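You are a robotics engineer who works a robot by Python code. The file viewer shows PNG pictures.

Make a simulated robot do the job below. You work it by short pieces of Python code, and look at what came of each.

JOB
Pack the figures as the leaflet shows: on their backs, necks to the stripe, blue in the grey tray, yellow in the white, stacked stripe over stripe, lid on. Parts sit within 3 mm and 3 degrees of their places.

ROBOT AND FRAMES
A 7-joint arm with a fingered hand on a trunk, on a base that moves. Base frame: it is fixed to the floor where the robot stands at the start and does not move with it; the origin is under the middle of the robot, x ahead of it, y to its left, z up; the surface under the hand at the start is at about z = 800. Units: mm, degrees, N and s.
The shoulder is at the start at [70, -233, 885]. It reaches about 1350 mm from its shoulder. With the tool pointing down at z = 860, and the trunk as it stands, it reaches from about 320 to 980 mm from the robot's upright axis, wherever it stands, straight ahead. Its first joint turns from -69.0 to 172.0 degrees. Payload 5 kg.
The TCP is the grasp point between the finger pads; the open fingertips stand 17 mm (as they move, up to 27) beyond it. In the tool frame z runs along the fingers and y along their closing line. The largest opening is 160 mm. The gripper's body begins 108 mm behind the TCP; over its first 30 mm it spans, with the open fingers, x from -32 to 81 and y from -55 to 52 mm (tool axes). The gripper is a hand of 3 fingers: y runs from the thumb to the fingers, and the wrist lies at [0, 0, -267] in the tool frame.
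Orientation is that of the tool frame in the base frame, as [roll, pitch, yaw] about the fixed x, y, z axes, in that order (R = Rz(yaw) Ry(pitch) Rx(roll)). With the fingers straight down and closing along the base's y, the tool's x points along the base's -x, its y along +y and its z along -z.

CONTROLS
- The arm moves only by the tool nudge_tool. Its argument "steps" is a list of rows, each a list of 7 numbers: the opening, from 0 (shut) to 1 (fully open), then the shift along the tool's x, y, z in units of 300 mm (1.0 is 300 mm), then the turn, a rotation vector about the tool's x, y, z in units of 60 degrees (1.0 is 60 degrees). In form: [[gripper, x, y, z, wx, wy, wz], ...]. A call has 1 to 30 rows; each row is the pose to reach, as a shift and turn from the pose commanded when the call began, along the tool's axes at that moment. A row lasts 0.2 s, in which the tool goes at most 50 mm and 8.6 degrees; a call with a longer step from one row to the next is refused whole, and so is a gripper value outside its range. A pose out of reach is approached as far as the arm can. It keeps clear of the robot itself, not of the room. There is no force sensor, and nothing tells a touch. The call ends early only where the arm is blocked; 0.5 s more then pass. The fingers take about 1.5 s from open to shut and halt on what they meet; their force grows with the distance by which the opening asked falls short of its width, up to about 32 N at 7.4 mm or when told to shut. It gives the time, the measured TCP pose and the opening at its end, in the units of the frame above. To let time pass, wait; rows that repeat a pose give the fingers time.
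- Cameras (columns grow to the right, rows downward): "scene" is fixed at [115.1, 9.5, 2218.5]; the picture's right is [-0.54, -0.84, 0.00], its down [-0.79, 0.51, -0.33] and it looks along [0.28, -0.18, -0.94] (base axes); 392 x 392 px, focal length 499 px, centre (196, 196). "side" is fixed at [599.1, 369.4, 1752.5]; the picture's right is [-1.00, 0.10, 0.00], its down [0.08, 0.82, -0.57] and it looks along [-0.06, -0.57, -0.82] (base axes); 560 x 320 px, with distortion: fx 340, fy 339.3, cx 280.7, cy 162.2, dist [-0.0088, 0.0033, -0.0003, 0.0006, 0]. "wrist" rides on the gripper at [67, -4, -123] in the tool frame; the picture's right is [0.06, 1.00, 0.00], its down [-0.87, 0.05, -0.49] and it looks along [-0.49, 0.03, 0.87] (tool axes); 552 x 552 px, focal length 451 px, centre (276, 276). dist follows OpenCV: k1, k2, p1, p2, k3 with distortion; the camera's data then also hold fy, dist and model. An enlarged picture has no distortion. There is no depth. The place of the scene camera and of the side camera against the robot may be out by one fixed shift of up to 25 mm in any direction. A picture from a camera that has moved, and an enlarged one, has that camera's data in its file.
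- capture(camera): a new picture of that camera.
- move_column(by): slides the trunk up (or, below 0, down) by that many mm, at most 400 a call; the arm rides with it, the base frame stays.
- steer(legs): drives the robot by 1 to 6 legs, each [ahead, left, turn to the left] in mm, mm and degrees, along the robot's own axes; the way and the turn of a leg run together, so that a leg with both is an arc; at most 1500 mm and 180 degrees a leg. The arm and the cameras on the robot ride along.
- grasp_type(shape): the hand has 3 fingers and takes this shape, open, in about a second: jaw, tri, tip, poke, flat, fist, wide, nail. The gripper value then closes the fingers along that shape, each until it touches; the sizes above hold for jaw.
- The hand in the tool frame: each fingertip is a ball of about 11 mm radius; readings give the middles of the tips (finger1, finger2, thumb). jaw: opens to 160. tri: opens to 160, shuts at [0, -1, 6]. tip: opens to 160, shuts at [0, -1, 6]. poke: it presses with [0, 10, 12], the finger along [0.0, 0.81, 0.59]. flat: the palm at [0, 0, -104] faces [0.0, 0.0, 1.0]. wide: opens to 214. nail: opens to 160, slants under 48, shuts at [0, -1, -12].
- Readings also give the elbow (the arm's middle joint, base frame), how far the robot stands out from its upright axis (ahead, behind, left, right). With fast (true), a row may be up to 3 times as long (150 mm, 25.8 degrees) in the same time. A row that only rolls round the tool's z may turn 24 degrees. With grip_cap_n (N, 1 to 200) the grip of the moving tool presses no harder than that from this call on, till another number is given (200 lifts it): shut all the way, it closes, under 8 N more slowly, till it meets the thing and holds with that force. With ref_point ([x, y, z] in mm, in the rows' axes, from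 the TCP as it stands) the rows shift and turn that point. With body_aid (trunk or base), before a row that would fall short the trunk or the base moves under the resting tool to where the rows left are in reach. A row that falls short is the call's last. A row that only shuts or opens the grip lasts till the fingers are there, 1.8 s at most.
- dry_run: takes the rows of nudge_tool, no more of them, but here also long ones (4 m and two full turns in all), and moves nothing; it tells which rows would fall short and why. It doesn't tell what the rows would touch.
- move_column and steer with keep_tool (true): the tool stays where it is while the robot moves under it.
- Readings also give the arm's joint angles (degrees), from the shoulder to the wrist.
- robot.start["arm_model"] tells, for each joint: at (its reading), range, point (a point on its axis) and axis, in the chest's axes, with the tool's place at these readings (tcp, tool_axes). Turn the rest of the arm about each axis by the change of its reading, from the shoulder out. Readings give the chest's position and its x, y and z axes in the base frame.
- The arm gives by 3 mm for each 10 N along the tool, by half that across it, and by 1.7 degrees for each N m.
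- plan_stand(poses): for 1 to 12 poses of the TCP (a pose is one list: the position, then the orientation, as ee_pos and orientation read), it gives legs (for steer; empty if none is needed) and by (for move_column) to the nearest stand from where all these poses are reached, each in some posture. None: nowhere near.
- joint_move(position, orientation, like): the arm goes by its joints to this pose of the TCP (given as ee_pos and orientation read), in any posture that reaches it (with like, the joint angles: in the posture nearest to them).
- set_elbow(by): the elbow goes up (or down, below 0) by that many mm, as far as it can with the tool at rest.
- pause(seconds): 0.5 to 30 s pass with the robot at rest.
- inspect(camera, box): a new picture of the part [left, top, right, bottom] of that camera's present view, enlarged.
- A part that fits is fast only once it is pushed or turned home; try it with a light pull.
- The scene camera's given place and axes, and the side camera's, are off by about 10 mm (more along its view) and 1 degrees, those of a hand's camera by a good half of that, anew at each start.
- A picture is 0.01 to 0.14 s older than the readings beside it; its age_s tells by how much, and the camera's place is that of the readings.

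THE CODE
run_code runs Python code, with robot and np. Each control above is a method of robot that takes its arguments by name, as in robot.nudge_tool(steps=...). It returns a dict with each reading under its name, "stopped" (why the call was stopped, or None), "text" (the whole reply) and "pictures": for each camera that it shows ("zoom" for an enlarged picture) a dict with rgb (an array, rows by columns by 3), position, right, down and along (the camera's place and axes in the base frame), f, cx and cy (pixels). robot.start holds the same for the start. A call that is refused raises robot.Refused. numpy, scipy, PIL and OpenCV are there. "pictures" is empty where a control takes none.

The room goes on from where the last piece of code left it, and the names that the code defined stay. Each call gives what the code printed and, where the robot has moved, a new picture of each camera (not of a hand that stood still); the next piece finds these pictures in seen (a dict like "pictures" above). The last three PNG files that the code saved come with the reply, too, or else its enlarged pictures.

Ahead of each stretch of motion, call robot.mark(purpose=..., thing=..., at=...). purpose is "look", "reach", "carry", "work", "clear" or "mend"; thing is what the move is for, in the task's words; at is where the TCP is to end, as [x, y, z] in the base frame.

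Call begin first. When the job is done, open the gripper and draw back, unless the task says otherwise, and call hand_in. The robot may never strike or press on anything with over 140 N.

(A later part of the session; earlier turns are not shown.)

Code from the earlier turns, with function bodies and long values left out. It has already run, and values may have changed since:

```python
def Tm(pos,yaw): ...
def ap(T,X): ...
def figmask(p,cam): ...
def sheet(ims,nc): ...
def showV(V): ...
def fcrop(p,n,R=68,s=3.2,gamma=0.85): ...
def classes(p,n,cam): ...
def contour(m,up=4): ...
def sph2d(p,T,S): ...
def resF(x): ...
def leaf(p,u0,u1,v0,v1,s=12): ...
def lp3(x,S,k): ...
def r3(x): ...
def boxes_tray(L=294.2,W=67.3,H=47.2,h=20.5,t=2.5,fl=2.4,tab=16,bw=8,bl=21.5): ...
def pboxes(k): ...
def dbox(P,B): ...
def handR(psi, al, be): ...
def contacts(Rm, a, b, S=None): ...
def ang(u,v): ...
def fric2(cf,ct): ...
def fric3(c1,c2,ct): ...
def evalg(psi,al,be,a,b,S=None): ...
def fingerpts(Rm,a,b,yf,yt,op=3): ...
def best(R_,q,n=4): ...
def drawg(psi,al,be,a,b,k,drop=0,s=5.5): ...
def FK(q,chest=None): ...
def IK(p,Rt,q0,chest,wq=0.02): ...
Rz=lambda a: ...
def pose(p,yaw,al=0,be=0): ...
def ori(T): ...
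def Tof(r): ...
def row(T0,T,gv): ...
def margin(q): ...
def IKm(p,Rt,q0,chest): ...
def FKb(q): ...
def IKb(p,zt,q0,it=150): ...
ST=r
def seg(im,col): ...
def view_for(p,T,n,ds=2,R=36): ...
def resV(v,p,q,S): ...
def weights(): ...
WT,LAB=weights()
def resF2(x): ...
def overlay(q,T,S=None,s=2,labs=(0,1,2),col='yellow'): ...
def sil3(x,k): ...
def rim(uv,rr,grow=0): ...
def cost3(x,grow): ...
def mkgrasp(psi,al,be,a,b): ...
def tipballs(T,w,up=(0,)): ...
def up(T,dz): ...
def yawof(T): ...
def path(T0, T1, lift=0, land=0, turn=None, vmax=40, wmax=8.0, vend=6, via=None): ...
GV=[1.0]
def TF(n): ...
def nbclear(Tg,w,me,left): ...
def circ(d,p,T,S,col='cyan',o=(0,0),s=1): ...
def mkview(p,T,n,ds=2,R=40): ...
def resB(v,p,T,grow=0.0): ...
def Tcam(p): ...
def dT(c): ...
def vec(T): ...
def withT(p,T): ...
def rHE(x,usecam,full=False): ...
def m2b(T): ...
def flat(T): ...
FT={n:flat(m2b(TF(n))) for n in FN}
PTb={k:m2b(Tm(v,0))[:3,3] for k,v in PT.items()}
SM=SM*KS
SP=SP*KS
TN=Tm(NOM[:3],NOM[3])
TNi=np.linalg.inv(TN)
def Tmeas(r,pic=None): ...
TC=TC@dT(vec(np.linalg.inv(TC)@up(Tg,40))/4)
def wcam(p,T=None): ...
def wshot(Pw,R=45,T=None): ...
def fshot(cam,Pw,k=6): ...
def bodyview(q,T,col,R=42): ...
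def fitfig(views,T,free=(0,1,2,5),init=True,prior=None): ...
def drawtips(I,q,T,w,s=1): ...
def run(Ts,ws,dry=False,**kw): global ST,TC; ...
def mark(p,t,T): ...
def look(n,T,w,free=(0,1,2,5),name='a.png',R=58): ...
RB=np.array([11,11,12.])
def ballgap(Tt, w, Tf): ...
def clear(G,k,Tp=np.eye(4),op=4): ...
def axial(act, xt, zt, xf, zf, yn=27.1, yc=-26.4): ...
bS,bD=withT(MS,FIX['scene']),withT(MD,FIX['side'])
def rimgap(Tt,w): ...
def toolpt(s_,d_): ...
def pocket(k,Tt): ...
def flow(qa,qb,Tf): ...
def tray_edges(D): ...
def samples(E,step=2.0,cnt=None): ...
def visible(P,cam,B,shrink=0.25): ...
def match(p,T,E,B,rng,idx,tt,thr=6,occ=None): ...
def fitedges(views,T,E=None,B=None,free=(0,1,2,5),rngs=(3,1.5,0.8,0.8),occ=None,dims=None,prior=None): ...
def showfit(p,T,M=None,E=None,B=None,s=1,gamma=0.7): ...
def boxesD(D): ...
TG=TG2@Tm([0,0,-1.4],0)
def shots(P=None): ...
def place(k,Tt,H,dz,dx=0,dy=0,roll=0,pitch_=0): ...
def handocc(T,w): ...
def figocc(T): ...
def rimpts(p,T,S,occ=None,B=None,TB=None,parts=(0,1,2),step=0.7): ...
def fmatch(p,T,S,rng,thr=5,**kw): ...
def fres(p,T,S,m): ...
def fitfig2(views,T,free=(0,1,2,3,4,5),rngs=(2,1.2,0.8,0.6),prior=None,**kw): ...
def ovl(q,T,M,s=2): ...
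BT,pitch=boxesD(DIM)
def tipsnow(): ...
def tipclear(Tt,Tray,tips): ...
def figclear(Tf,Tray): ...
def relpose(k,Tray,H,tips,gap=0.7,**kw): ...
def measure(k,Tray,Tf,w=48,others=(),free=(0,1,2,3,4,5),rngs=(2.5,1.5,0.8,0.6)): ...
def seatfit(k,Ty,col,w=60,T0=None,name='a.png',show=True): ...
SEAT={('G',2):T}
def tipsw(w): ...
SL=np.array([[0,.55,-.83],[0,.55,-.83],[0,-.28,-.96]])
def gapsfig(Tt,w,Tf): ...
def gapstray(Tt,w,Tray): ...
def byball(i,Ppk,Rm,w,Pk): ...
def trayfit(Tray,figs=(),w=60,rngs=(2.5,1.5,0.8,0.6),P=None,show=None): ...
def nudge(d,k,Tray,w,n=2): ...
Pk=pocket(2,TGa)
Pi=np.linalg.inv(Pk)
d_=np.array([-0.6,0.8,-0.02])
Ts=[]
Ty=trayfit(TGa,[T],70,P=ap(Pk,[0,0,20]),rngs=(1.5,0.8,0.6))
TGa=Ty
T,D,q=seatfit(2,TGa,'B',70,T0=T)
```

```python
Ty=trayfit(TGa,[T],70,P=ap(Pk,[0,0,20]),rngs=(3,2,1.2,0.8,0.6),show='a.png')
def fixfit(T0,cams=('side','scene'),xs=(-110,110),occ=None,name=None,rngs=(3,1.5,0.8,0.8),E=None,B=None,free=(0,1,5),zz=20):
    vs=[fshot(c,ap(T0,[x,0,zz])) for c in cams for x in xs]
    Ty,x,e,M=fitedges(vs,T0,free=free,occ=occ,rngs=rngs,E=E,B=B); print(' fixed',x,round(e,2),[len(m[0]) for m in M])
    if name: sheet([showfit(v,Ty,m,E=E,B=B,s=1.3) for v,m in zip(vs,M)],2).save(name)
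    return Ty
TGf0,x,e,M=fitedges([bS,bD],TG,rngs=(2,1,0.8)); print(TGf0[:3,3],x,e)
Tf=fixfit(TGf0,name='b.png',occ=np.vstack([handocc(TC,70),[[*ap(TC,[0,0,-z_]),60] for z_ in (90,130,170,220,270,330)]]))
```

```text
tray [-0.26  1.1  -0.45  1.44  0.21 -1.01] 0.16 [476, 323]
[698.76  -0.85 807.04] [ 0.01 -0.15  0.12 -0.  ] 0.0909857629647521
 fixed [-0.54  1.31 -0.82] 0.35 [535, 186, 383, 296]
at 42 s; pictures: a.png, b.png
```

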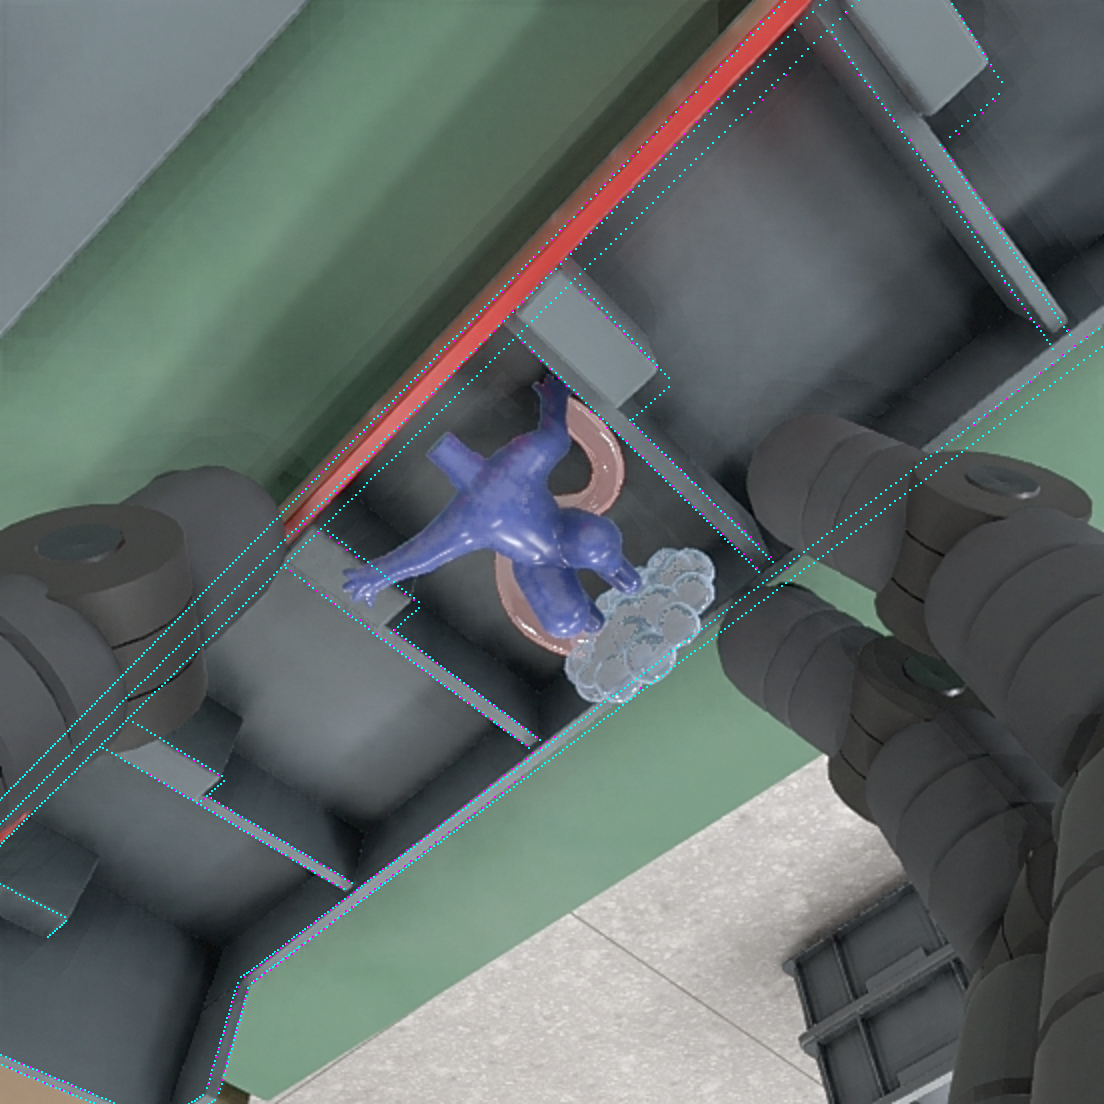

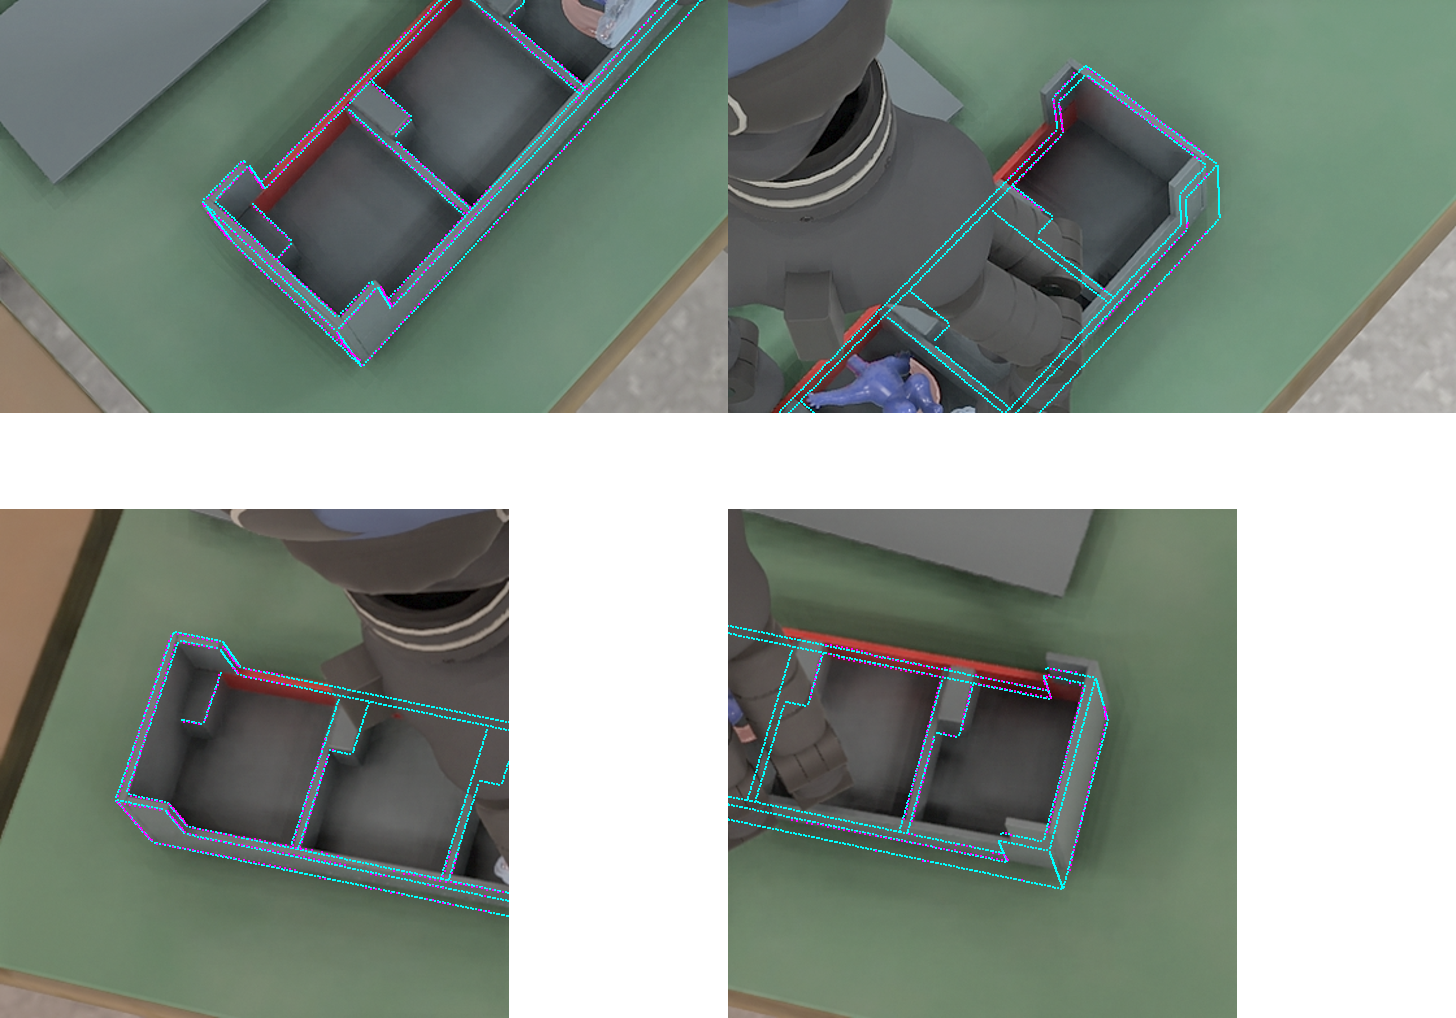

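```python
import inspect
qf=wcam(robot.capture(camera='wrist')['pictures']['wrist']); qz=wshot(ap(TC,[5,0,15]),70)
occ=np.vstack([handocc(TC,70),figocc(T)])
res=[]
for dy in (1,3,5,7):
  for yw in (0.3,1.3,2.3):
    T0=TGa@Tm([0,0,0],0) if False else TGf0@Tm([-0.7,dy,0],yw)
    Ty_,x,e,M=fitedges([qf,qz],T0,occ=occ,rngs=(2,1.2,0.8,0.6),free=(0,1,2,3,4,5),prior=[3,3,3,.3,.3,1])
    res.append((e,[len(m[0]) for m in M],Ty_,M)); print(dy,yw,vec(np.linalg.inv(TGf0)@Ty_),round(e,3),[len(m[0]) for m in M])
best=max(res,key=lambda r:sum(r[1]))
showfit(qf,best[2],best[3][0],s=2).save('a.png')
```

```text
1 0.3 [-0.48  0.29  0.66 -0.05  0.06  0.5 ] 0.052 [317, 252]
1 1.3 [-0.48  0.29  0.66 -0.04  0.06  0.5 ] 0.049 [317, 253]
1 2.3 [-0.64  1.15  0.52 -1.71  0.06  2.19] 0.134 [310, 243]
3 0.3 [-0.51  3.67  0.65 -0.23  0.05  0.55] 0.058 [441, 338]
3 1.3 [-0.51  3.68  0.66 -0.19  0.04  0.56] 0.057 [438, 336]
3 2.3 [-0.51  3.68  0.66 -0.21  0.04  0.55] 0.061 [440, 335]
5 0.3 [-0.53  6.52  0.61 -0.48  0.04  0.57] 0.079 [582, 419]
5 1.3 [-0.53  6.52  0.61 -0.48  0.05  0.57] 0.079 [582, 419]
5 2.3 [-0.53  6.52  0.61 -0.47  0.05  0.57] 0.08 [582, 419]
7 0.3 [-0.53  6.52  0.61 -0.47  0.05  0.57] 0.079 [582, 419]
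7 1.3 [-0.53  6.52  0.61 -0.48  0.05  0.57] 0.078 [582, 419]
7 2.3 [-0.53  6.52  0.61 -0.47  0.05  0.57] 0.078 [582, 419]
at 42 s; pictures: a.png
```

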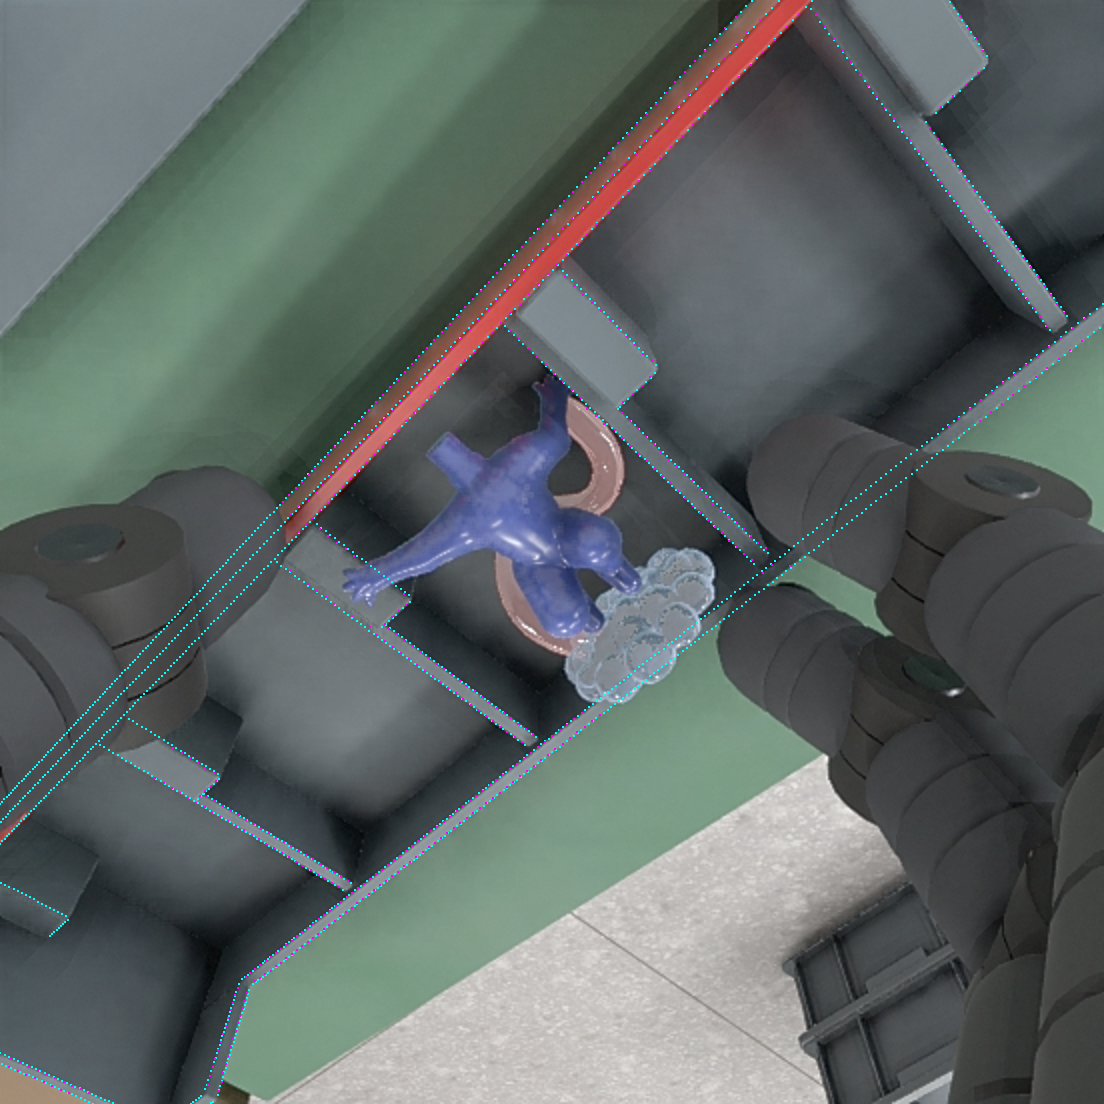

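```python
TGa=best[2]; print(vec(TGa))
T2,D,q=seatfit(2,TGa,'B',w=70)
print(gapstray(TC,70,TGa),gapsfig(TC,70,T2))
print(ap(np.linalg.inv(pocket(2,TGa))@TC,tipsw(70)))
print(ST['text'])
```

```text
[ 703.75   -5.08  807.65   -0.18    0.58 -134.38]
 pocket 2 (0, 1, 2, 3, 4, 5) [ 2.62 -1.75  0.27 -0.66  0.27 -1.46] 0.17 418
 pocket 2 (0, 1, 2, 5) [ 2.66 -1.65  0.35 -0.    0.   -1.71] 0.164 407
 pocket 2 (0, 1, 5) [ 2.77 -1.56  0.65  0.    0.   -1.7 ] 0.175 413
[6.58 0.77 2.71] [17.19  2.59  8.95]
[[ 45.87 -17.51  31.77]
 [ 23.31 -37.28  31.8 ]
 [-26.3   42.11  32.77]]
t: 42.0
ee_pos: [702.4, -10.9, 843.0]
orientation: [179.5, 0.3, -93.1]
width: 70.1
shape: jaw
fingertips: [[15.2, 46.3, 5.3], [-14.2, 46.0, 6.1], [0.3, -47.1, 5.7]]
joint angles: [105.6, 0.0, -119.3, 102.3, -58.3, 9.6, -27.6]
elbow: [439.6, -273.3, 1419.6]
joints allow a turn about the tool's z of: [200.0, -160.0]
trunk travel left (down, up): [-675.0, 265.0]
robot x, y, heading: [115.9, 280.0, -41.5]
stands out: [717.0, 280.0, 280.0, 316.0]
chest position: [117.6, 280.3, 1286.6]
chest axes: [[0.7493, -0.6622, -0.0048], [0.6622, 0.7493, 0.0011], [0.0029, -0.0041, 1.0]]
at 42 s; pictures: a.png
```

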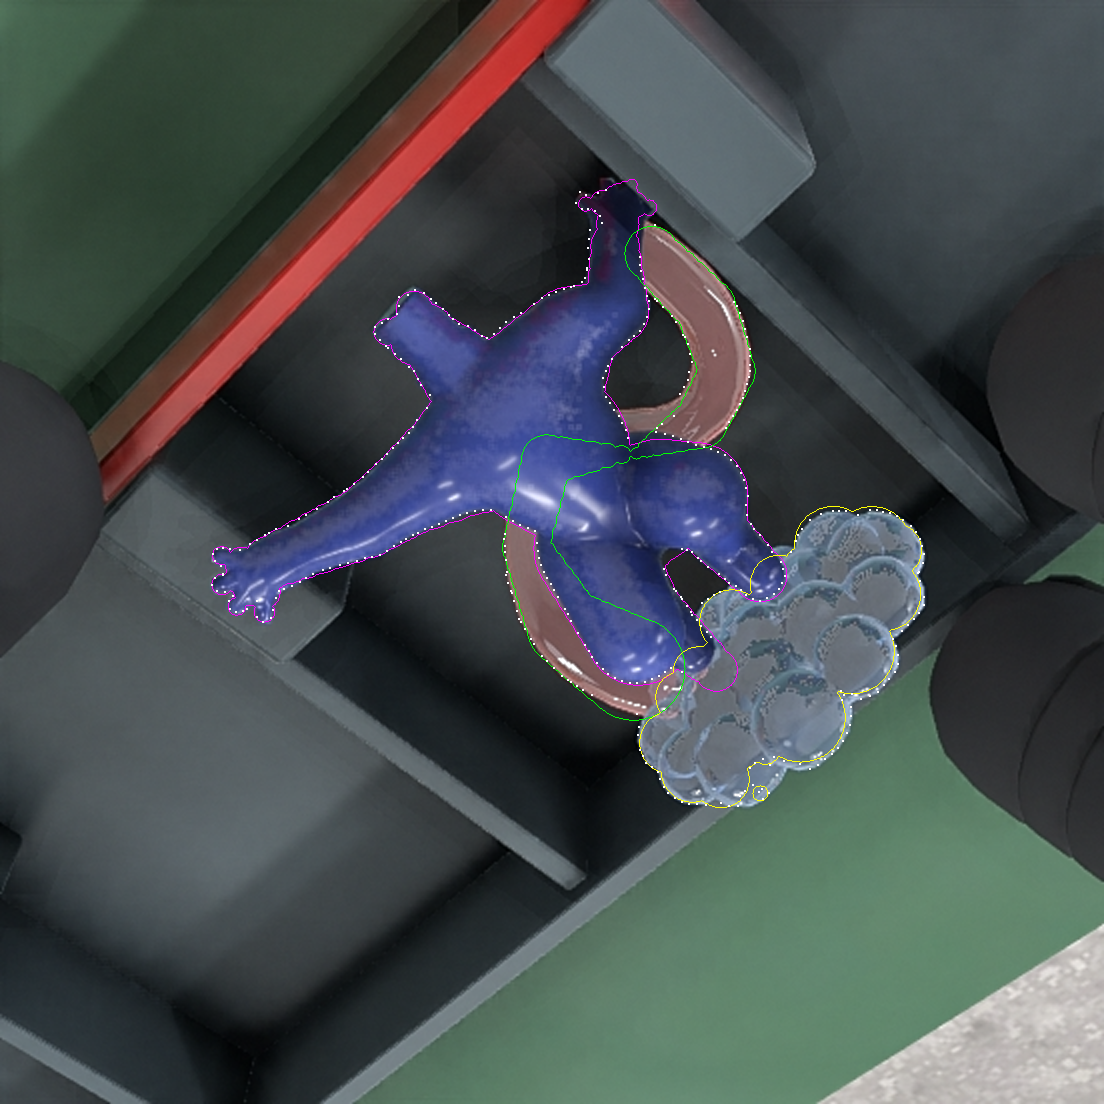

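```python
T=T2
Pk=pocket(2,TGa); Pki=np.linalg.inv(Pk)
def contact(Tt,w,Tf,i,Pk):
    c=ap(Tt,tipsw(w))[i]; S=ap(Tf,SM[:,:3]); d=np.linalg.norm(S-c,axis=1)-SM[:,3]-RB[i]; j=d.argmin(); n=(S[j]-c)/np.linalg.norm(S[j]-c)
    return d[j],ap(np.linalg.inv(Pk),c+n*RB[i]),Pk[:3,:3].T@n
def sh(T,d,Pk): t=T.copy(); t[:3,3]+=Pk[:3,:3]@np.array(d,float); return t
for dx0 in (0,1.5,3):
  for s in (0,2,3,4,5,6,7):
    t=sh(TC,[dx0-0.6*s,0.8*s,2.3],Pk); g,p,n=contact(t,70,T,1,Pk)
    print(dx0,s,round(g,2),p.round(1),n.round(2),gapstray(t,70,TGa).round(1),gapsfig(t,70,T).round(1))
```

```text
0 0 3.47 [ 16.9 -29.7  29.4] [-0.58  0.69 -0.43] [8.1 3.  4.7] [18.   3.5  9.2]
0 2 1.69 [ 15.8 -28.3  28.9] [-0.57  0.67 -0.48] [9.3 2.7 5.5] [17.4  1.7 11.2]
0 3 0.82 [ 15.3 -27.7  28.6] [-0.57  0.65 -0.5 ] [9.6 2.6 6. ] [17.1  0.8 12.2]
0 4 -0.04 [ 14.8 -27.1  28.3] [-0.56  0.64 -0.53] [9.2 2.6 6.4] [16.9 -0.  13.1]
0 5 -0.87 [ 14.3 -26.5  27.9] [-0.55  0.62 -0.56] [8.8 2.6 6.9] [16.6 -0.9 14.1]
0 6 -1.68 [ 13.8 -25.9  27.5] [-0.54  0.59 -0.6 ] [8.4 2.6 7.5] [15.8 -1.7 15.1]
0 7 -2.47 [ 13.3 -25.4  27.1] [-0.52  0.57 -0.64] [8.1 2.6 8. ] [15.1 -2.5 16.1]
1.5 0 4.38 [ 17.8 -30.1  29.6] [-0.63  0.66 -0.41] [8.1 3.  4.7] [19.4  4.4  8.5]
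1.5 2 2.59 [ 16.7 -28.7  29.1] [-0.63  0.63 -0.45] [9.3 2.7 5.5] [18.7  2.6 10.5]
1.5 3 1.72 [ 16.1 -28.1  28.9] [-0.63  0.62 -0.47] [9.9 2.6 6. ] [18.4  1.7 11.4]
1.5 4 0.85 [ 15.6 -27.5  28.6] [-0.62  0.6  -0.5 ] [10.2  2.6  6.4] [18.1  0.9 12.4]
1.5 5 0.01 [ 15.  -26.9  28.3] [-0.62  0.58 -0.53] [9.8 2.6 6.9] [17.9  0.  13.4]
1.5 6 -0.82 [ 14.5 -26.3  27.9] [-0.61  0.56 -0.56] [9.4 2.6 7.5] [17.2 -0.8 14.4]
1.5 7 -1.62 [ 14.  -25.8  27.6] [-0.6   0.53 -0.59] [9.  2.6 8. ] [16.4 -1.6 15.4]
3 0 5.37 [ 18.9 -30.4  29.8] [-0.68  0.62 -0.39] [8.1 3.  4.7] [20.7  5.4  7.9]
3 2 3.57 [ 17.7 -29.1  29.4] [-0.68  0.6  -0.43] [9.3 2.7 5.5] [20.   3.6  9.8]
3 3 2.69 [ 17.1 -28.5  29.2] [-0.68  0.58 -0.45] [9.9 2.6 6. ] [19.7  2.7 10.8]
3 4 1.83 [ 16.5 -27.9  28.9] [-0.68  0.57 -0.47] [10.5  2.6  6.4] [19.4  1.8 11.8]
3 5 0.98 [ 15.9 -27.3  28.6] [-0.68  0.54 -0.5 ] [10.8  2.6  6.9] [19.2  1.  12.7]
3 6 0.15 [ 15.3 -26.7  28.3] [-0.67  0.52 -0.52] [10.4  2.6  7.5] [18.6  0.1 13.7]
3 7 -0.66 [ 14.8 -26.2  28. ] [-0.67  0.5  -0.55] [10.   2.6  8. ] [17.8 -0.7 14.7]
at 42 s; pictures: none, as the robot has not moved
```

```python
T0=TC.copy()
Ts=[sh(T0,[0,0,2.4],Pk),sh(T0,[-1.2,2.0,2.4],Pk),sh(T0,[-2.2,3.4,2.4],Pk),sh(T0,[-3.0,4.5,2.4],Pk)]
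mark('work','blue figure (centre it in its pocket)',Ts[-1])
run(Ts,70)
def trayfit2(Tray,figs=(),w=60,P=None,show=None,starts=((0,0),(0,3),(0,-3),(3,0),(-3,0))):
    qf=wcam(robot.capture(camera='wrist')['pictures']['wrist']); q=wshot(ap(TC,[5,0,15]) if P is None else P,70)
    occ=np.vstack([handocc(TC,w)]+[figocc(t) for t in figs]); out=[]
    for s in starts:
        Ty,x,e,M=fitedges([qf,q],Tray@Tm([s[0],s[1],0],0),occ=occ,rngs=(2.2,1.3,0.8,0.6),free=(0,1,2,3,4,5),prior=[3,3,3,.3,.3,1]); out.append((sum(len(m[0]) for m in M),Ty,e,M))
    n,Ty,e,M=max(out,key=lambda r:r[0]); print(' tray',vec(np.linalg.inv(Tray)@Ty),round(e,2),[o[0] for o in out])
    if show: showfit(qf,Ty,M[0],s=2).save(show)
    return Ty
TGa=trayfit2(TGa,[T],70)
T,D,q=seatfit(2,TGa,'B',w=70)
print(gapstray(TC,70,TGa),gapsfig(TC,70,T))
```

```text
t 43.2 pos [708.8, -12.4, 845.4] err [-2.4  2.  -2.3] [-0.06  0.12 -0.06] w 70.1 tips [[15.2, 46.3, 5.3], [-14.2, 46.0, 6.1], [0.3, -47.1, 5.7]] q [106, 0, -119, 102, -58, 10, -28] stop None
 tray [ 0.51 -0.12 -0.19 -0.07  0.01  0.07] 0.08 [1042, 831, 787, 835, 811]
 pocket 2 (0, 1, 2, 3, 4, 5) [ 1.44 -0.03  0.17 -0.24 -0.   -1.85] 0.152 427
 pocket 2 (0, 1, 2, 5) [ 1.47  0.02  0.24 -0.   -0.   -1.9 ] 0.152 417
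 pocket 2 (0, 1, 5) [ 1.61  0.18  0.65 -0.   -0.   -1.88] 0.157 415
[8.69 2.86 7.6 ] [16.93  0.36 12.85]
at 43 s; pictures: scene, wrist, side, a.png
```

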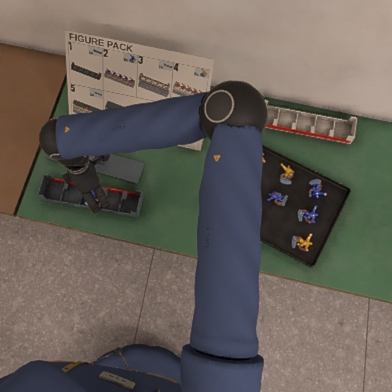

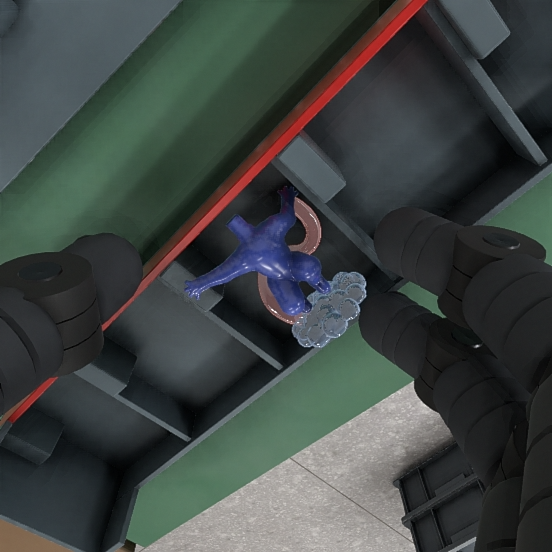

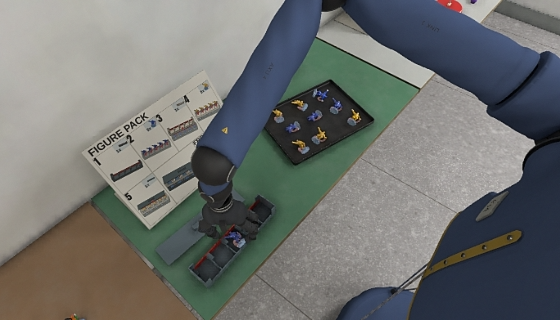

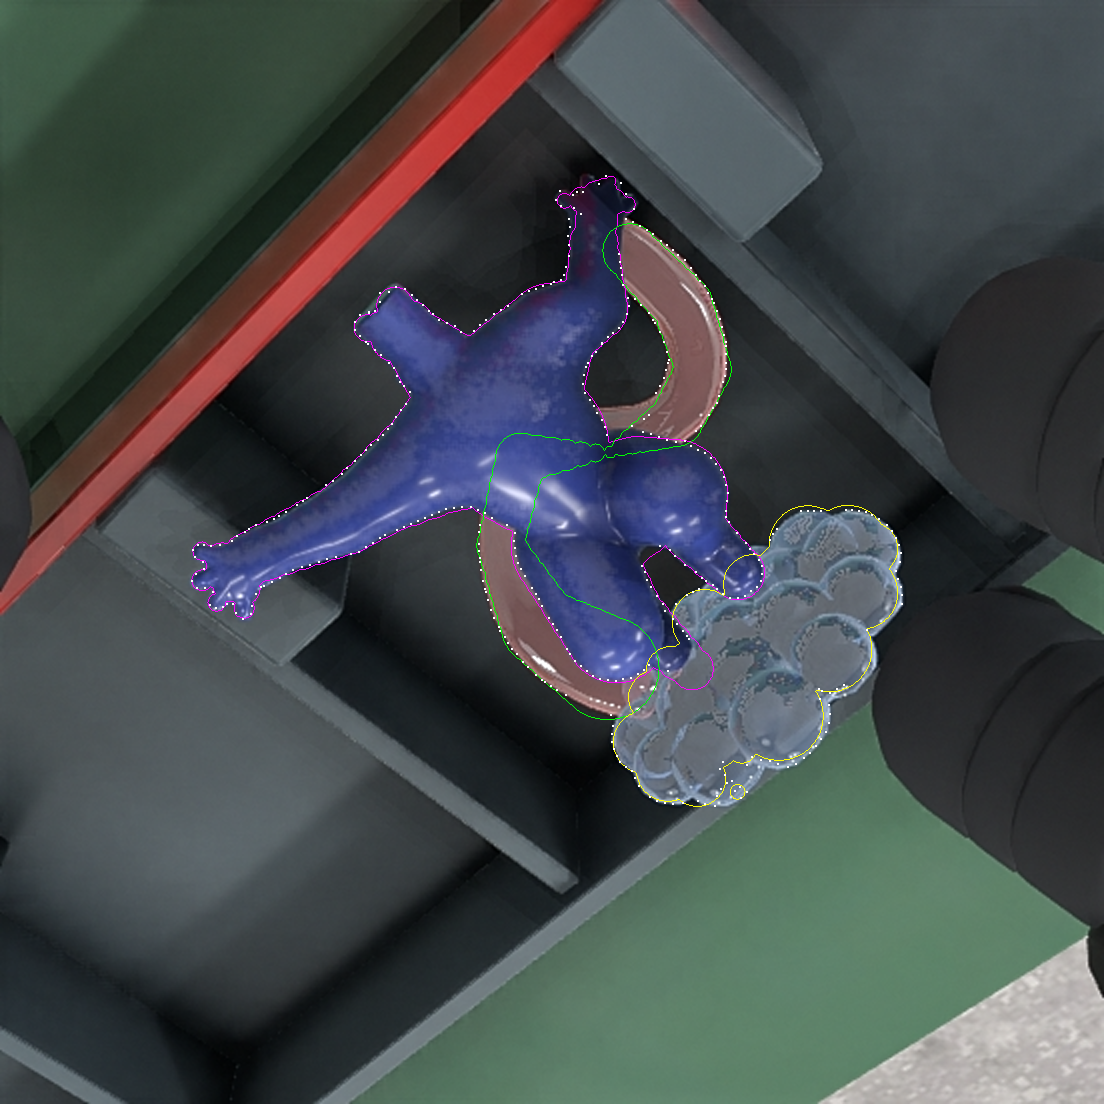

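```python
Pk=pocket(2,TGa); T0=TC.copy()
Ts=[sh(T0,[-0.1,1.0,0],Pk)]
mark('work','blue figure (centre it in its pocket)',Ts[-1])
run(Ts,70)
TGa=trayfit2(TGa,[T],70,starts=((0,0),))
T,D,q=seatfit(2,TGa,'B',w=70,show=False)
print(gapstray(TC,70,TGa),gapsfig(TC,70,T))
```

```text
t 43.7 pos [709.2, -12.7, 845.3] err [-2.8  2.4 -2.4] [-0.06  0.12 -0.06] w 70.1 tips [[15.2, 46.3, 5.3], [-14.2, 46.0, 6.1], [0.3, -47.1, 5.7]] q [106, 0, -119, 101, -58, 10, -28] stop None
 tray [-0.24  0.17 -0.16 -0.03 -0.02  0.  ] 0.08 [1057]
 pocket 2 (0, 1, 2, 3, 4, 5) [ 1.15  0.63  0.23 -0.21 -0.   -0.92] 0.156 416
 pocket 2 (0, 1, 2, 5) [ 1.16  0.65  0.22  0.   -0.   -0.97] 0.151 416
 pocket 2 (0, 1, 5) [ 1.32  0.78  0.65 -0.   -0.   -0.95] 0.153 423
[8.89 2.99 8.29] [17.11  0.45 12.92]
at 44 s; pictures: scene, wrist, side, 293_zoom.png, 294_zoom.png
```

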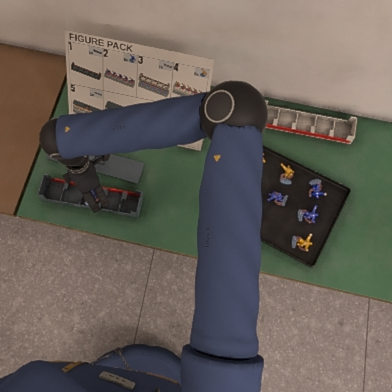

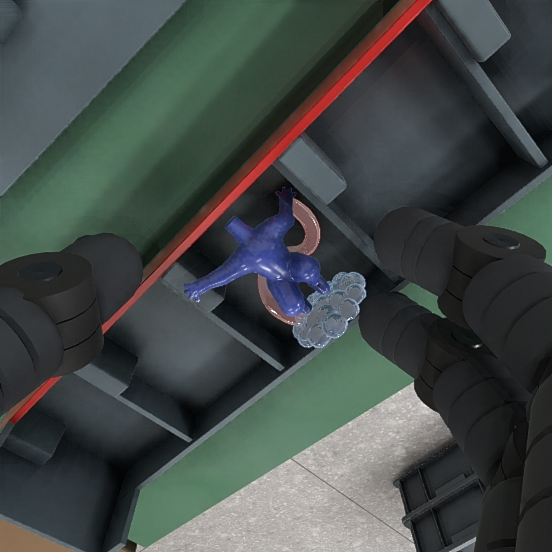

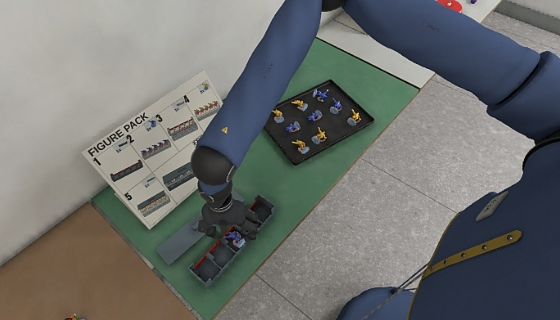

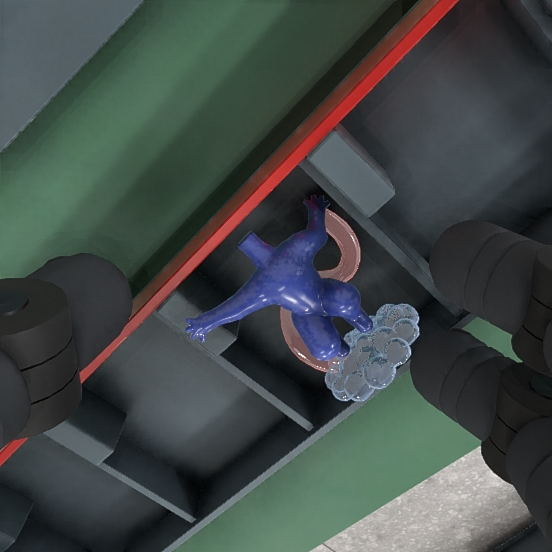

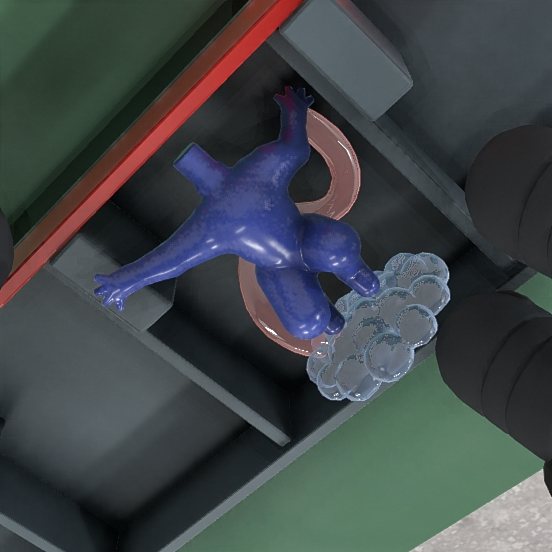

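```python
SEAT[('G',2)]=D if isinstance(SEAT,dict) else None
print(type(SEAT), SEAT)
low=SP[:,2]-SP[:,3]; j=np.argsort(low)[:25]
print(np.c_[SP[j],low[j],LAB[j]].round(1))
# base spheres
jb=np.where(LAB==2)[0]; print(len(jb)); b=SP[jb]; b=b[np.argsort(b[:,1]-b[:,3])]; print(np.c_[b,b[:,1]-b[:,3]].round(1)[:45])
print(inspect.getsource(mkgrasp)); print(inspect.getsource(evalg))
print(RB,SL)
```

```text
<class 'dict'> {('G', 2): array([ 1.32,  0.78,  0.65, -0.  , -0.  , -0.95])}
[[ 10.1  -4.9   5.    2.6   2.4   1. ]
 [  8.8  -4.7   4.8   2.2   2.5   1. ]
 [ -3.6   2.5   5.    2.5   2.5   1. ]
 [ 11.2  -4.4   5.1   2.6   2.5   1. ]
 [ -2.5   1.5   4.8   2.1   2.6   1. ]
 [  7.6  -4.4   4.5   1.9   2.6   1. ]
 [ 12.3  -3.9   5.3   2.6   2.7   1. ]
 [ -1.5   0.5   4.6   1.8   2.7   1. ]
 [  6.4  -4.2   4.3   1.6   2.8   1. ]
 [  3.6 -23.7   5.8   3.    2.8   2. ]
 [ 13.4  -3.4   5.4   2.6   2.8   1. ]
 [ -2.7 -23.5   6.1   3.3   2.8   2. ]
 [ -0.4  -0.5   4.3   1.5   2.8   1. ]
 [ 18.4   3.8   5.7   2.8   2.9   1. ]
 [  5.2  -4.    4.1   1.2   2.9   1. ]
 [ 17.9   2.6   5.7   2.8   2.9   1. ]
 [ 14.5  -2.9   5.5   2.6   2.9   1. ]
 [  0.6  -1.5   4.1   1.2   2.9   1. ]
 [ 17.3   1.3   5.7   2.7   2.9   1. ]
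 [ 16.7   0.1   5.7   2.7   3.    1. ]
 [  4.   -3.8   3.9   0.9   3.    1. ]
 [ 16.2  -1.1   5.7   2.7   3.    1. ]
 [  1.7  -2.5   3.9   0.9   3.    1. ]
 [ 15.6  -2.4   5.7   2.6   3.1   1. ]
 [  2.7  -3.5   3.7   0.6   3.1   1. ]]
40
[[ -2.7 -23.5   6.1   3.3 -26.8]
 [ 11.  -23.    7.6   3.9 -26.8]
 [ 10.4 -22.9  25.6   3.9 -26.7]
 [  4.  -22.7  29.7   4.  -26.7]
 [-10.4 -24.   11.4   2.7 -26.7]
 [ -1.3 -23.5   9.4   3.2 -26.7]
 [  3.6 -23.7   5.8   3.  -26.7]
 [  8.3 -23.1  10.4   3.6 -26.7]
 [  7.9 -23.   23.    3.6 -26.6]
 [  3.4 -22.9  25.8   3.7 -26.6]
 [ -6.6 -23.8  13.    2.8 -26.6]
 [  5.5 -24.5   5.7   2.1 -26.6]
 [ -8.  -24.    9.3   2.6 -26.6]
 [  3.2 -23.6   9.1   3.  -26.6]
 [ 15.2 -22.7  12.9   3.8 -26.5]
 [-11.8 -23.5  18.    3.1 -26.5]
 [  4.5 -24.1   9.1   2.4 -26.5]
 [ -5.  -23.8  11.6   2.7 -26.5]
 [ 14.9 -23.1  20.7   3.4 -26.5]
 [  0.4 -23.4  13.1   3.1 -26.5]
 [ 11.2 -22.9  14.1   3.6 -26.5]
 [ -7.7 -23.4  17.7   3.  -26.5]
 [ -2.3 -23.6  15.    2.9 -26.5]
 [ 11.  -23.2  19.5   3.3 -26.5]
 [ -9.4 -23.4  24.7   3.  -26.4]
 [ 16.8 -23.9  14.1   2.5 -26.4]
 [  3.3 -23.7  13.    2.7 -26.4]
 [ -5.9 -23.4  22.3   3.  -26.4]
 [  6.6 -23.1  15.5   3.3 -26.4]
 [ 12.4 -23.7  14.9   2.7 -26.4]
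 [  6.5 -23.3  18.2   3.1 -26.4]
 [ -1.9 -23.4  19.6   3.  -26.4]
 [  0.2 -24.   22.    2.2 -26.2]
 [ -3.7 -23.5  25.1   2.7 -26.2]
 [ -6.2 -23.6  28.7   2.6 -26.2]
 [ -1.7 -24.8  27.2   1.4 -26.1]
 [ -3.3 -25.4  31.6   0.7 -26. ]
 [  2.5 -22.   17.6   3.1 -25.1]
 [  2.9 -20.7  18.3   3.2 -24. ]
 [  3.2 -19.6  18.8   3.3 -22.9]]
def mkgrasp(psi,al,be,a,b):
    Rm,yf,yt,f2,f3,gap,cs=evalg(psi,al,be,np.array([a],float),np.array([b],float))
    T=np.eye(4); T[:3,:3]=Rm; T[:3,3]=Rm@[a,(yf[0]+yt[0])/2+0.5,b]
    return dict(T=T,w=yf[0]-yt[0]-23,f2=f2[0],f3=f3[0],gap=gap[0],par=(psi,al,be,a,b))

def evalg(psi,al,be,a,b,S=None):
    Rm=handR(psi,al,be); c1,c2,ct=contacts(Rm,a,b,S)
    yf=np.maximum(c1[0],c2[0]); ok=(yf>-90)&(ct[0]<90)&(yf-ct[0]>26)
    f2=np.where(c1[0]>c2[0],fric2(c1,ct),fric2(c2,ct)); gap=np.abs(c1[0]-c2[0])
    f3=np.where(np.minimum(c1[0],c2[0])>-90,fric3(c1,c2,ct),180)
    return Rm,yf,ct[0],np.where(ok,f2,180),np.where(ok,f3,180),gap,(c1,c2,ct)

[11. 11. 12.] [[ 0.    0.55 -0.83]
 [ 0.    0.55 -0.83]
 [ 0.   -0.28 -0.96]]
at 44 s; pictures: none, as the robot has not moved
```

```python
from scipy.optimize import minimize
PIV=np.array([0.5,-23.6,6.0])   # centre of the base's lowest blobs
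def figpose(Pk,dx,dy,dz,pit,roll=0,yaw=0):
    C=Tm(PIV,0); return Pk@Tm([dx,dy,dz+0.3],0)@C@Tm([0,0,0],yaw)@dT(np.array([0,0,0,pit,0,0]))@dT(np.array([0,0,0,0,roll,0]))@np.linalg.inv(C)@TN
def relplan(k,Tray,H,tips,gap=1.6,fgap=0.9,dx=0,dy=0,roll=0,yaw=0,wc=0.4,pmax=20):
    Pk=pocket(k,Tray); Hi=np.linalg.inv(H); best=None
    for pit in np.arange(0,pmax+.1,1.0):
        for dz in np.arange(0.3,18,0.2):
            Tf=figpose(Pk,dx,dy,dz,pit,roll,yaw); Tt=Tf@Hi
            if tipclear(Tt,Tray,tips).min()>gap:
                if figclear(Tf,Tray)>fgap:
                    com=ap(np.linalg.inv(Pk)@Tf@TNi,[3,-8,17.5])[2]-17.8; c=dz+wc*com
                    if best is None or c<best[0]: best=(c,pit,dz,com,Tt,Tf)
                break
    return best
for zt in (17.5,19):
  for zf in (22.5,26,28.5,30):
    G=axial(1,2.6,zt,2,zf); H=np.linalg.inv(G['T'])@TN; tips=tipsw(G['w']-1.5)
    for dy in (0,1):
        b=relplan(3,TGa,H,tips,dy=dy); print(zt,zf,dy,round(G['w'],1),G['par'].round(1),np.round(b[:4],1),tipclear(b[4],TGa,tips).round(1),round(figclear(b[5],TGa),1))
```

```text
17.5 22.5 0 52.2 [168.2  -4.6] [16.1  5.  11.1 12.4] [1.7 1.7 2.1] 4.0
17.5 22.5 1 52.2 [168.2  -4.6] [16.3  5.  11.3 12.6] [1.7 1.9 2.5] 5.0
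17.5 26 0 52.5 [168.2  -7.2] [12.2  8.   8.1 10.2] [1.9 1.6 2.1] 3.5
17.5 26 1 52.5 [168.2  -7.2] [12.4  8.   8.3 10.4] [1.7 1.8 2.5] 4.5
17.5 28.5 0 52.8 [168.2  -9.1] [ 9.6 10.   6.1  8.6] [2.2 1.7 2.1] 3.0
17.5 28.5 1 52.8 [168.2  -9.1] [ 9.6 10.   6.1  8.6] [1.8 1.7 2.2] 4.0
17.5 30 0 53.0 [168.2 -10.2] [ 7.7 11.   4.7  7.5] [2.3 1.6 1.8] 2.7
17.5 30 1 53.0 [168.2 -10.2] [ 7.7 11.   4.7  7.5] [1.8 1.6 1.8] 3.6
19 22.5 0 52.1 [168.2  -3.4] [15.7  4.  10.9 12. ] [1.7 1.6 2.3] 4.1
19 22.5 1 52.1 [168.2  -3.4] [15.6  3.  10.9 11.7] [1.7 1.8 1.6] 5.1
19 26 0 52.3 [168.2  -6.1] [11.8  7.   7.9  9.7] [1.8 1.6 2.4] 3.6
19 26 1 52.3 [168.2  -6.1] [12.   6.   8.1  9.7] [1.8 2.  1.8] 4.7
19 28.5 0 52.6 [168.2  -8. ] [9.2 9.  5.9 8.2] [2.1 1.7 2.4] 3.2
19 28.5 1 52.6 [168.2  -8. ] [9.2 9.  5.9 8.2] [1.7 1.7 2.5] 4.2
19 30 0 52.8 [168.2  -9.1] [ 7.3 10.   4.5  7. ] [2.2 1.6 2. ] 2.8
19 30 1 52.8 [168.2  -9.1] [ 7.3 10.   4.5  7. ] [1.8 1.6 2.1] 3.7
at 44 s; pictures: none, as the robot has not moved
```

```python
GA=axial(1,2.6,18.6,2.0,29.0); GB=axial(-1,2.6,18.6,2.6,29.0)
print(GA['w'],GA['par'],GB['w'],GB['par'])
left=['B1','B2','B3','B4','Y1','Y2','Y3','Y4','Y5']
for n in left:
    for nm,G in (('A',GA),('B',GB)):
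        Tt=FT[n]@TNi@G['T']
        nb=min([(gapsfig(Tt,59,FT[m]).min().round(1),m) for m in left if m!=n])
        print(n,nm,FT[n][:3,3].round(0),'yaw',round(yawof(Tt)),'own',gapsfig(Tt,59,FT[n]).round(1),'rim',rimgap(Tt,59).reshape(-1,3).min(0).round(1),nb)
for k in range(5):
    for nm,G in (('A',GA),('B',GB)):
        H=np.linalg.inv(G['T'])@TN; b=relplan(k,TGa,H,tipsw(G['w']-1.5))
        print(k,nm,None if b is None else (np.round(b[:4],1),round(yawof(b[4]))))
print(yawof(TC))
```

```text
52.72826420828619 [168.24  -8.65] 52.72588725132246 [191.31  -8.65]
B1 A [ 354. -569.  809.] yaw -133 own [2.7 8.  2.8] rim [ 8.5  2.9 55.4] (np.float64(-2.5), 'B4')
B1 B [ 354. -569.  809.] yaw -110 own [8.4 2.5 2.9] rim [26.8  9.2 54.3] (np.float64(0.7), 'B4')
B2 A [ 489. -407.  809.] yaw -256 own [2.7 8.  2.8] rim [106.5  92.1  22.3] (np.float64(22.3), 'B3')
B2 B [ 489. -407.  809.] yaw -233 own [8.4 2.5 2.9] rim [ 88.1 106.6  22.3] (np.float64(22.4), 'B3')
B3 A [ 400. -452.  809.] yaw -248 own [2.7 8.  2.8] rim [114.9  95.8 117.2] (np.float64(12.0), 'B2')
B3 B [ 400. -452.  809.] yaw -225 own [8.4 2.5 2.9] rim [ 84.7 113.1 116. ] (np.float64(12.6), 'B2')
B4 A [ 309. -502.  809.] yaw -44 own [2.7 8.  2.8] rim [ 97.6 110.2  26.7] (np.float64(16.1), 'B3')
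B4 B [ 309. -502.  809.] yaw -21 own [8.4 2.5 2.9] rim [73.8 96.  27.3] (np.float64(24.2), 'Y5')
Y1 A [ 536. -480.  809.] yaw -1 own [2.7 8.  2.8] rim [46.6 21.6 -4.3] (np.float64(20.2), 'B2')
Y1 B [ 536. -480.  809.] yaw 22 own [8.4 2.5 2.9] rim [77.7 48.3 -4.7] (np.float64(15.1), 'B2')
Y2 A [ 448. -524.  809.] yaw 31 own [2.7 8.  2.8] rim [76.4 78.2 -5.5] (np.float64(17.2), 'B3')
Y2 B [ 448. -524.  809.] yaw 54 own [8.4 2.5 2.9] rim [62.6 75.9 -5.2] (np.float64(18.3), 'B3')
Y3 A [ 469. -327.  809.] yaw 16 own [2.7 8.  2.8] rim [ 4.1  7.7 46.5] (np.float64(0.8), 'B2')
Y3 B [ 469. -327.  809.] yaw 40 own [8.4 2.5 2.9] rim [ 8.   4.1 45.3] (np.float64(0.1), 'B2')
Y4 A [ 396. -364.  809.] yaw -58 own [2.7 8.  2.8] rim [26.4 55.2 43.7] (np.float64(15.3), 'Y3')
Y4 B [ 396. -364.  809.] yaw -35 own [8.4 2.5 2.9] rim [ 3.7 24.7 44.9] (np.float64(15.2), 'Y3')
Y5 A [ 253. -437.  809.] yaw -51 own [2.7 8.  2.8] rim [20.9 48.9  5.5] (np.float64(34.0), 'B4')
Y5 B [ 253. -437.  809.] yaw -28 own [8.4 2.5 2.9] rim [ 2.5 19.4  6. ] (np.float64(55.8), 'B4')
0 A None
0 B (array([8.6, 9. , 5.5, 7.8]), 57)
1 A (array([8.6, 9. , 5.5, 7.8]), 34)
1 B (array([8.6, 9. , 5.5, 7.8]), 57)
2 A (array([8.6, 9. , 5.5, 7.8]), 34)
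2 B (array([8.6, 9. , 5.5, 7.8]), 57)
3 A (array([8.6, 9. , 5.5, 7.8]), 34)
3 B (array([8.6, 9. , 5.5, 7.8]), 57)
4 A None
4 B None
86.840461097413
at 44 s; pictures: none, as the robot has not moved
```

```python
print({k:np.round(v) for k,v in PTb.items()})
FP={('G',2):T.copy()}
def reach(n,G,w=59,hov=30,back=(0.5,-2,3),k=2,Tray=None,turn=None,w0=None,lift=55):
    Tg=FT[n]@TNi@G['T']; Th=up(Tg,hov)
    w0=GV[0] if w0 is None else w0
    T1=sh(TC,back,pocket(k,TGa if Tray is None else Tray))
    mark('reach',('blue' if n[0]=='B' else 'yellow')+' figure',Tg)
    Ts=([T1] if np.linalg.norm(back)>0 else [])+path(T1,Th,lift=lift,land=30,turn=turn)
    ws=[w0 if i<5 else w for i in range(len(Ts))]
    return run(Ts,ws)
def refit(n,w,name='a.png',coarse=True):
    Tf=FT[n]; q=wshot(ap(Tf,[-2,-2,15]),52)
    if coarse:
        Tf,x,e=fitfig([bodyview(q,Tf,n[0])],Tf,(0,1,5)); print(' coarse',x,round(e,2))
    out={}
    for fr in ((0,1,2,3,4,5),(0,1,5),(0,1,2,5)):
        T2,x,e,M=fitfig2([q],Tf,free=fr,occ=handocc(TC,w)); print(' ',fr,vec(np.linalg.inv(FT[n])@T2),round(e,3),len(M[0]['idx'])); out[fr]=T2
    drawtips(ovl(q,T2,M[0]),q,TC,w,2).save(name)
    return T2,out
reach('B2',GA)
Tf,out=refit('B2',59)
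```

```text
{'B1H': array([ 329., -575.,  833.]), 'B1N': array([ 336., -553.,  822.]), 'B1h': array([ 353., -543.,  810.]), 'B2H': array([ 499., -382.,  834.]), 'B2N': array([ 513., -399.,  821.]), 'B3H': array([ 406., -426.,  833.]), 'B3N': array([ 423., -442.,  821.]), 'B4H': array([ 315., -528.,  833.]), 'B4N': array([ 293., -521.,  822.]), 'B4h': array([ 284., -504.,  808.]), 'B5H': array([ 350., -413.,  834.]), 'B5N': array([ 331., -425.,  822.]), 'L1': array([938.,  -3., 810.]), 'L2': array([895.,  49., 810.]), 'L3': array([ 671., -140.,  810.]), 'L4': array([ 714., -191.,  810.]), 'T1': array([825.,  79., 854.]), 'T2': array([778., 126., 854.]), 'T3': array([572., -81., 854.]), 'T4': array([ 619., -128.,  854.]), 'TB2': array([778., 125., 806.]), 'TB3': array([572., -80., 807.]), 'Y1N': array([ 537., -505.,  821.]), 'Y2H': array([ 475., -525.,  833.]), 'Y2N': array([ 462., -545.,  821.]), 'Y3H': array([ 496., -335.,  834.]), 'Y3N': array([ 478., -351.,  821.]), 'Y4H': array([ 395., -391.,  833.]), 'Y4N': array([ 375., -378.,  822.]), 'Y4h': array([ 371., -359.,  810.]), 'Y5H': array([ 256., -463.,  833.]), 'Y5h': array([ 228., -435.,  809.]), 'aBL': array([ 783., -269.,  849.]), 'aBR': array([ 684., -363.,  848.]), 'aTL': array([ 794., -280.,  876.]), 'fbl': array([ 897., -169.,  855.]), 'fbr': array([ 794., -248.,  834.]), 'fl': array([ 908., -193.,  900.]), 'iBL': array([958., -78., 812.]), 'iBR': array([ 665., -353.,  813.]), 'iTL': array([1048., -173., 1041.]), 'iTR': array([ 755., -448., 1040.]), 'pBL': array([963., -68., 806.]), 'pBR': array([ 656., -357.,  806.]), 'pTL': array([1065., -178., 1067.]), 'pTR': array([ 759., -466., 1067.]), 's1': array([ 948., -198.,  953.]), 's3l': array([ 865., -279.,  959.]), 's3r': array([ 798., -332.,  945.]), 's4l': array([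 793., -349.,  961.]), 's4r': array([ 725., -402.,  947.]), 's5': array([ 900., -146.,  829.])}
t 47.8 pos [488.0, -401.3, 861.5] err [-0.1  1.7  0.2] [-0.25  0.23 -0.2 ] w 58.8 tips [[15.4, 39.4, 6.0], [-14.6, 39.7, 7.1], [0.1, -41.4, 5.0]] q [110, 33, -129, 104, -68, 11, -80] stop None
 coarse [ 1.54 -0.39 -0.35] 0.13
  (0, 1, 2, 3, 4, 5) [ 1.13 -0.56 -0.87 -0.43 -0.12 -0.29] 0.14 458
  (0, 1, 5) [ 1.43 -0.39  0.    0.    0.   -0.49] 0.152 460
  (0, 1, 2, 5) [ 1.09 -0.46 -0.9   0.    0.   -0.5 ] 0.149 457
at 48 s; pictures: scene, wrist, side, a.png
```

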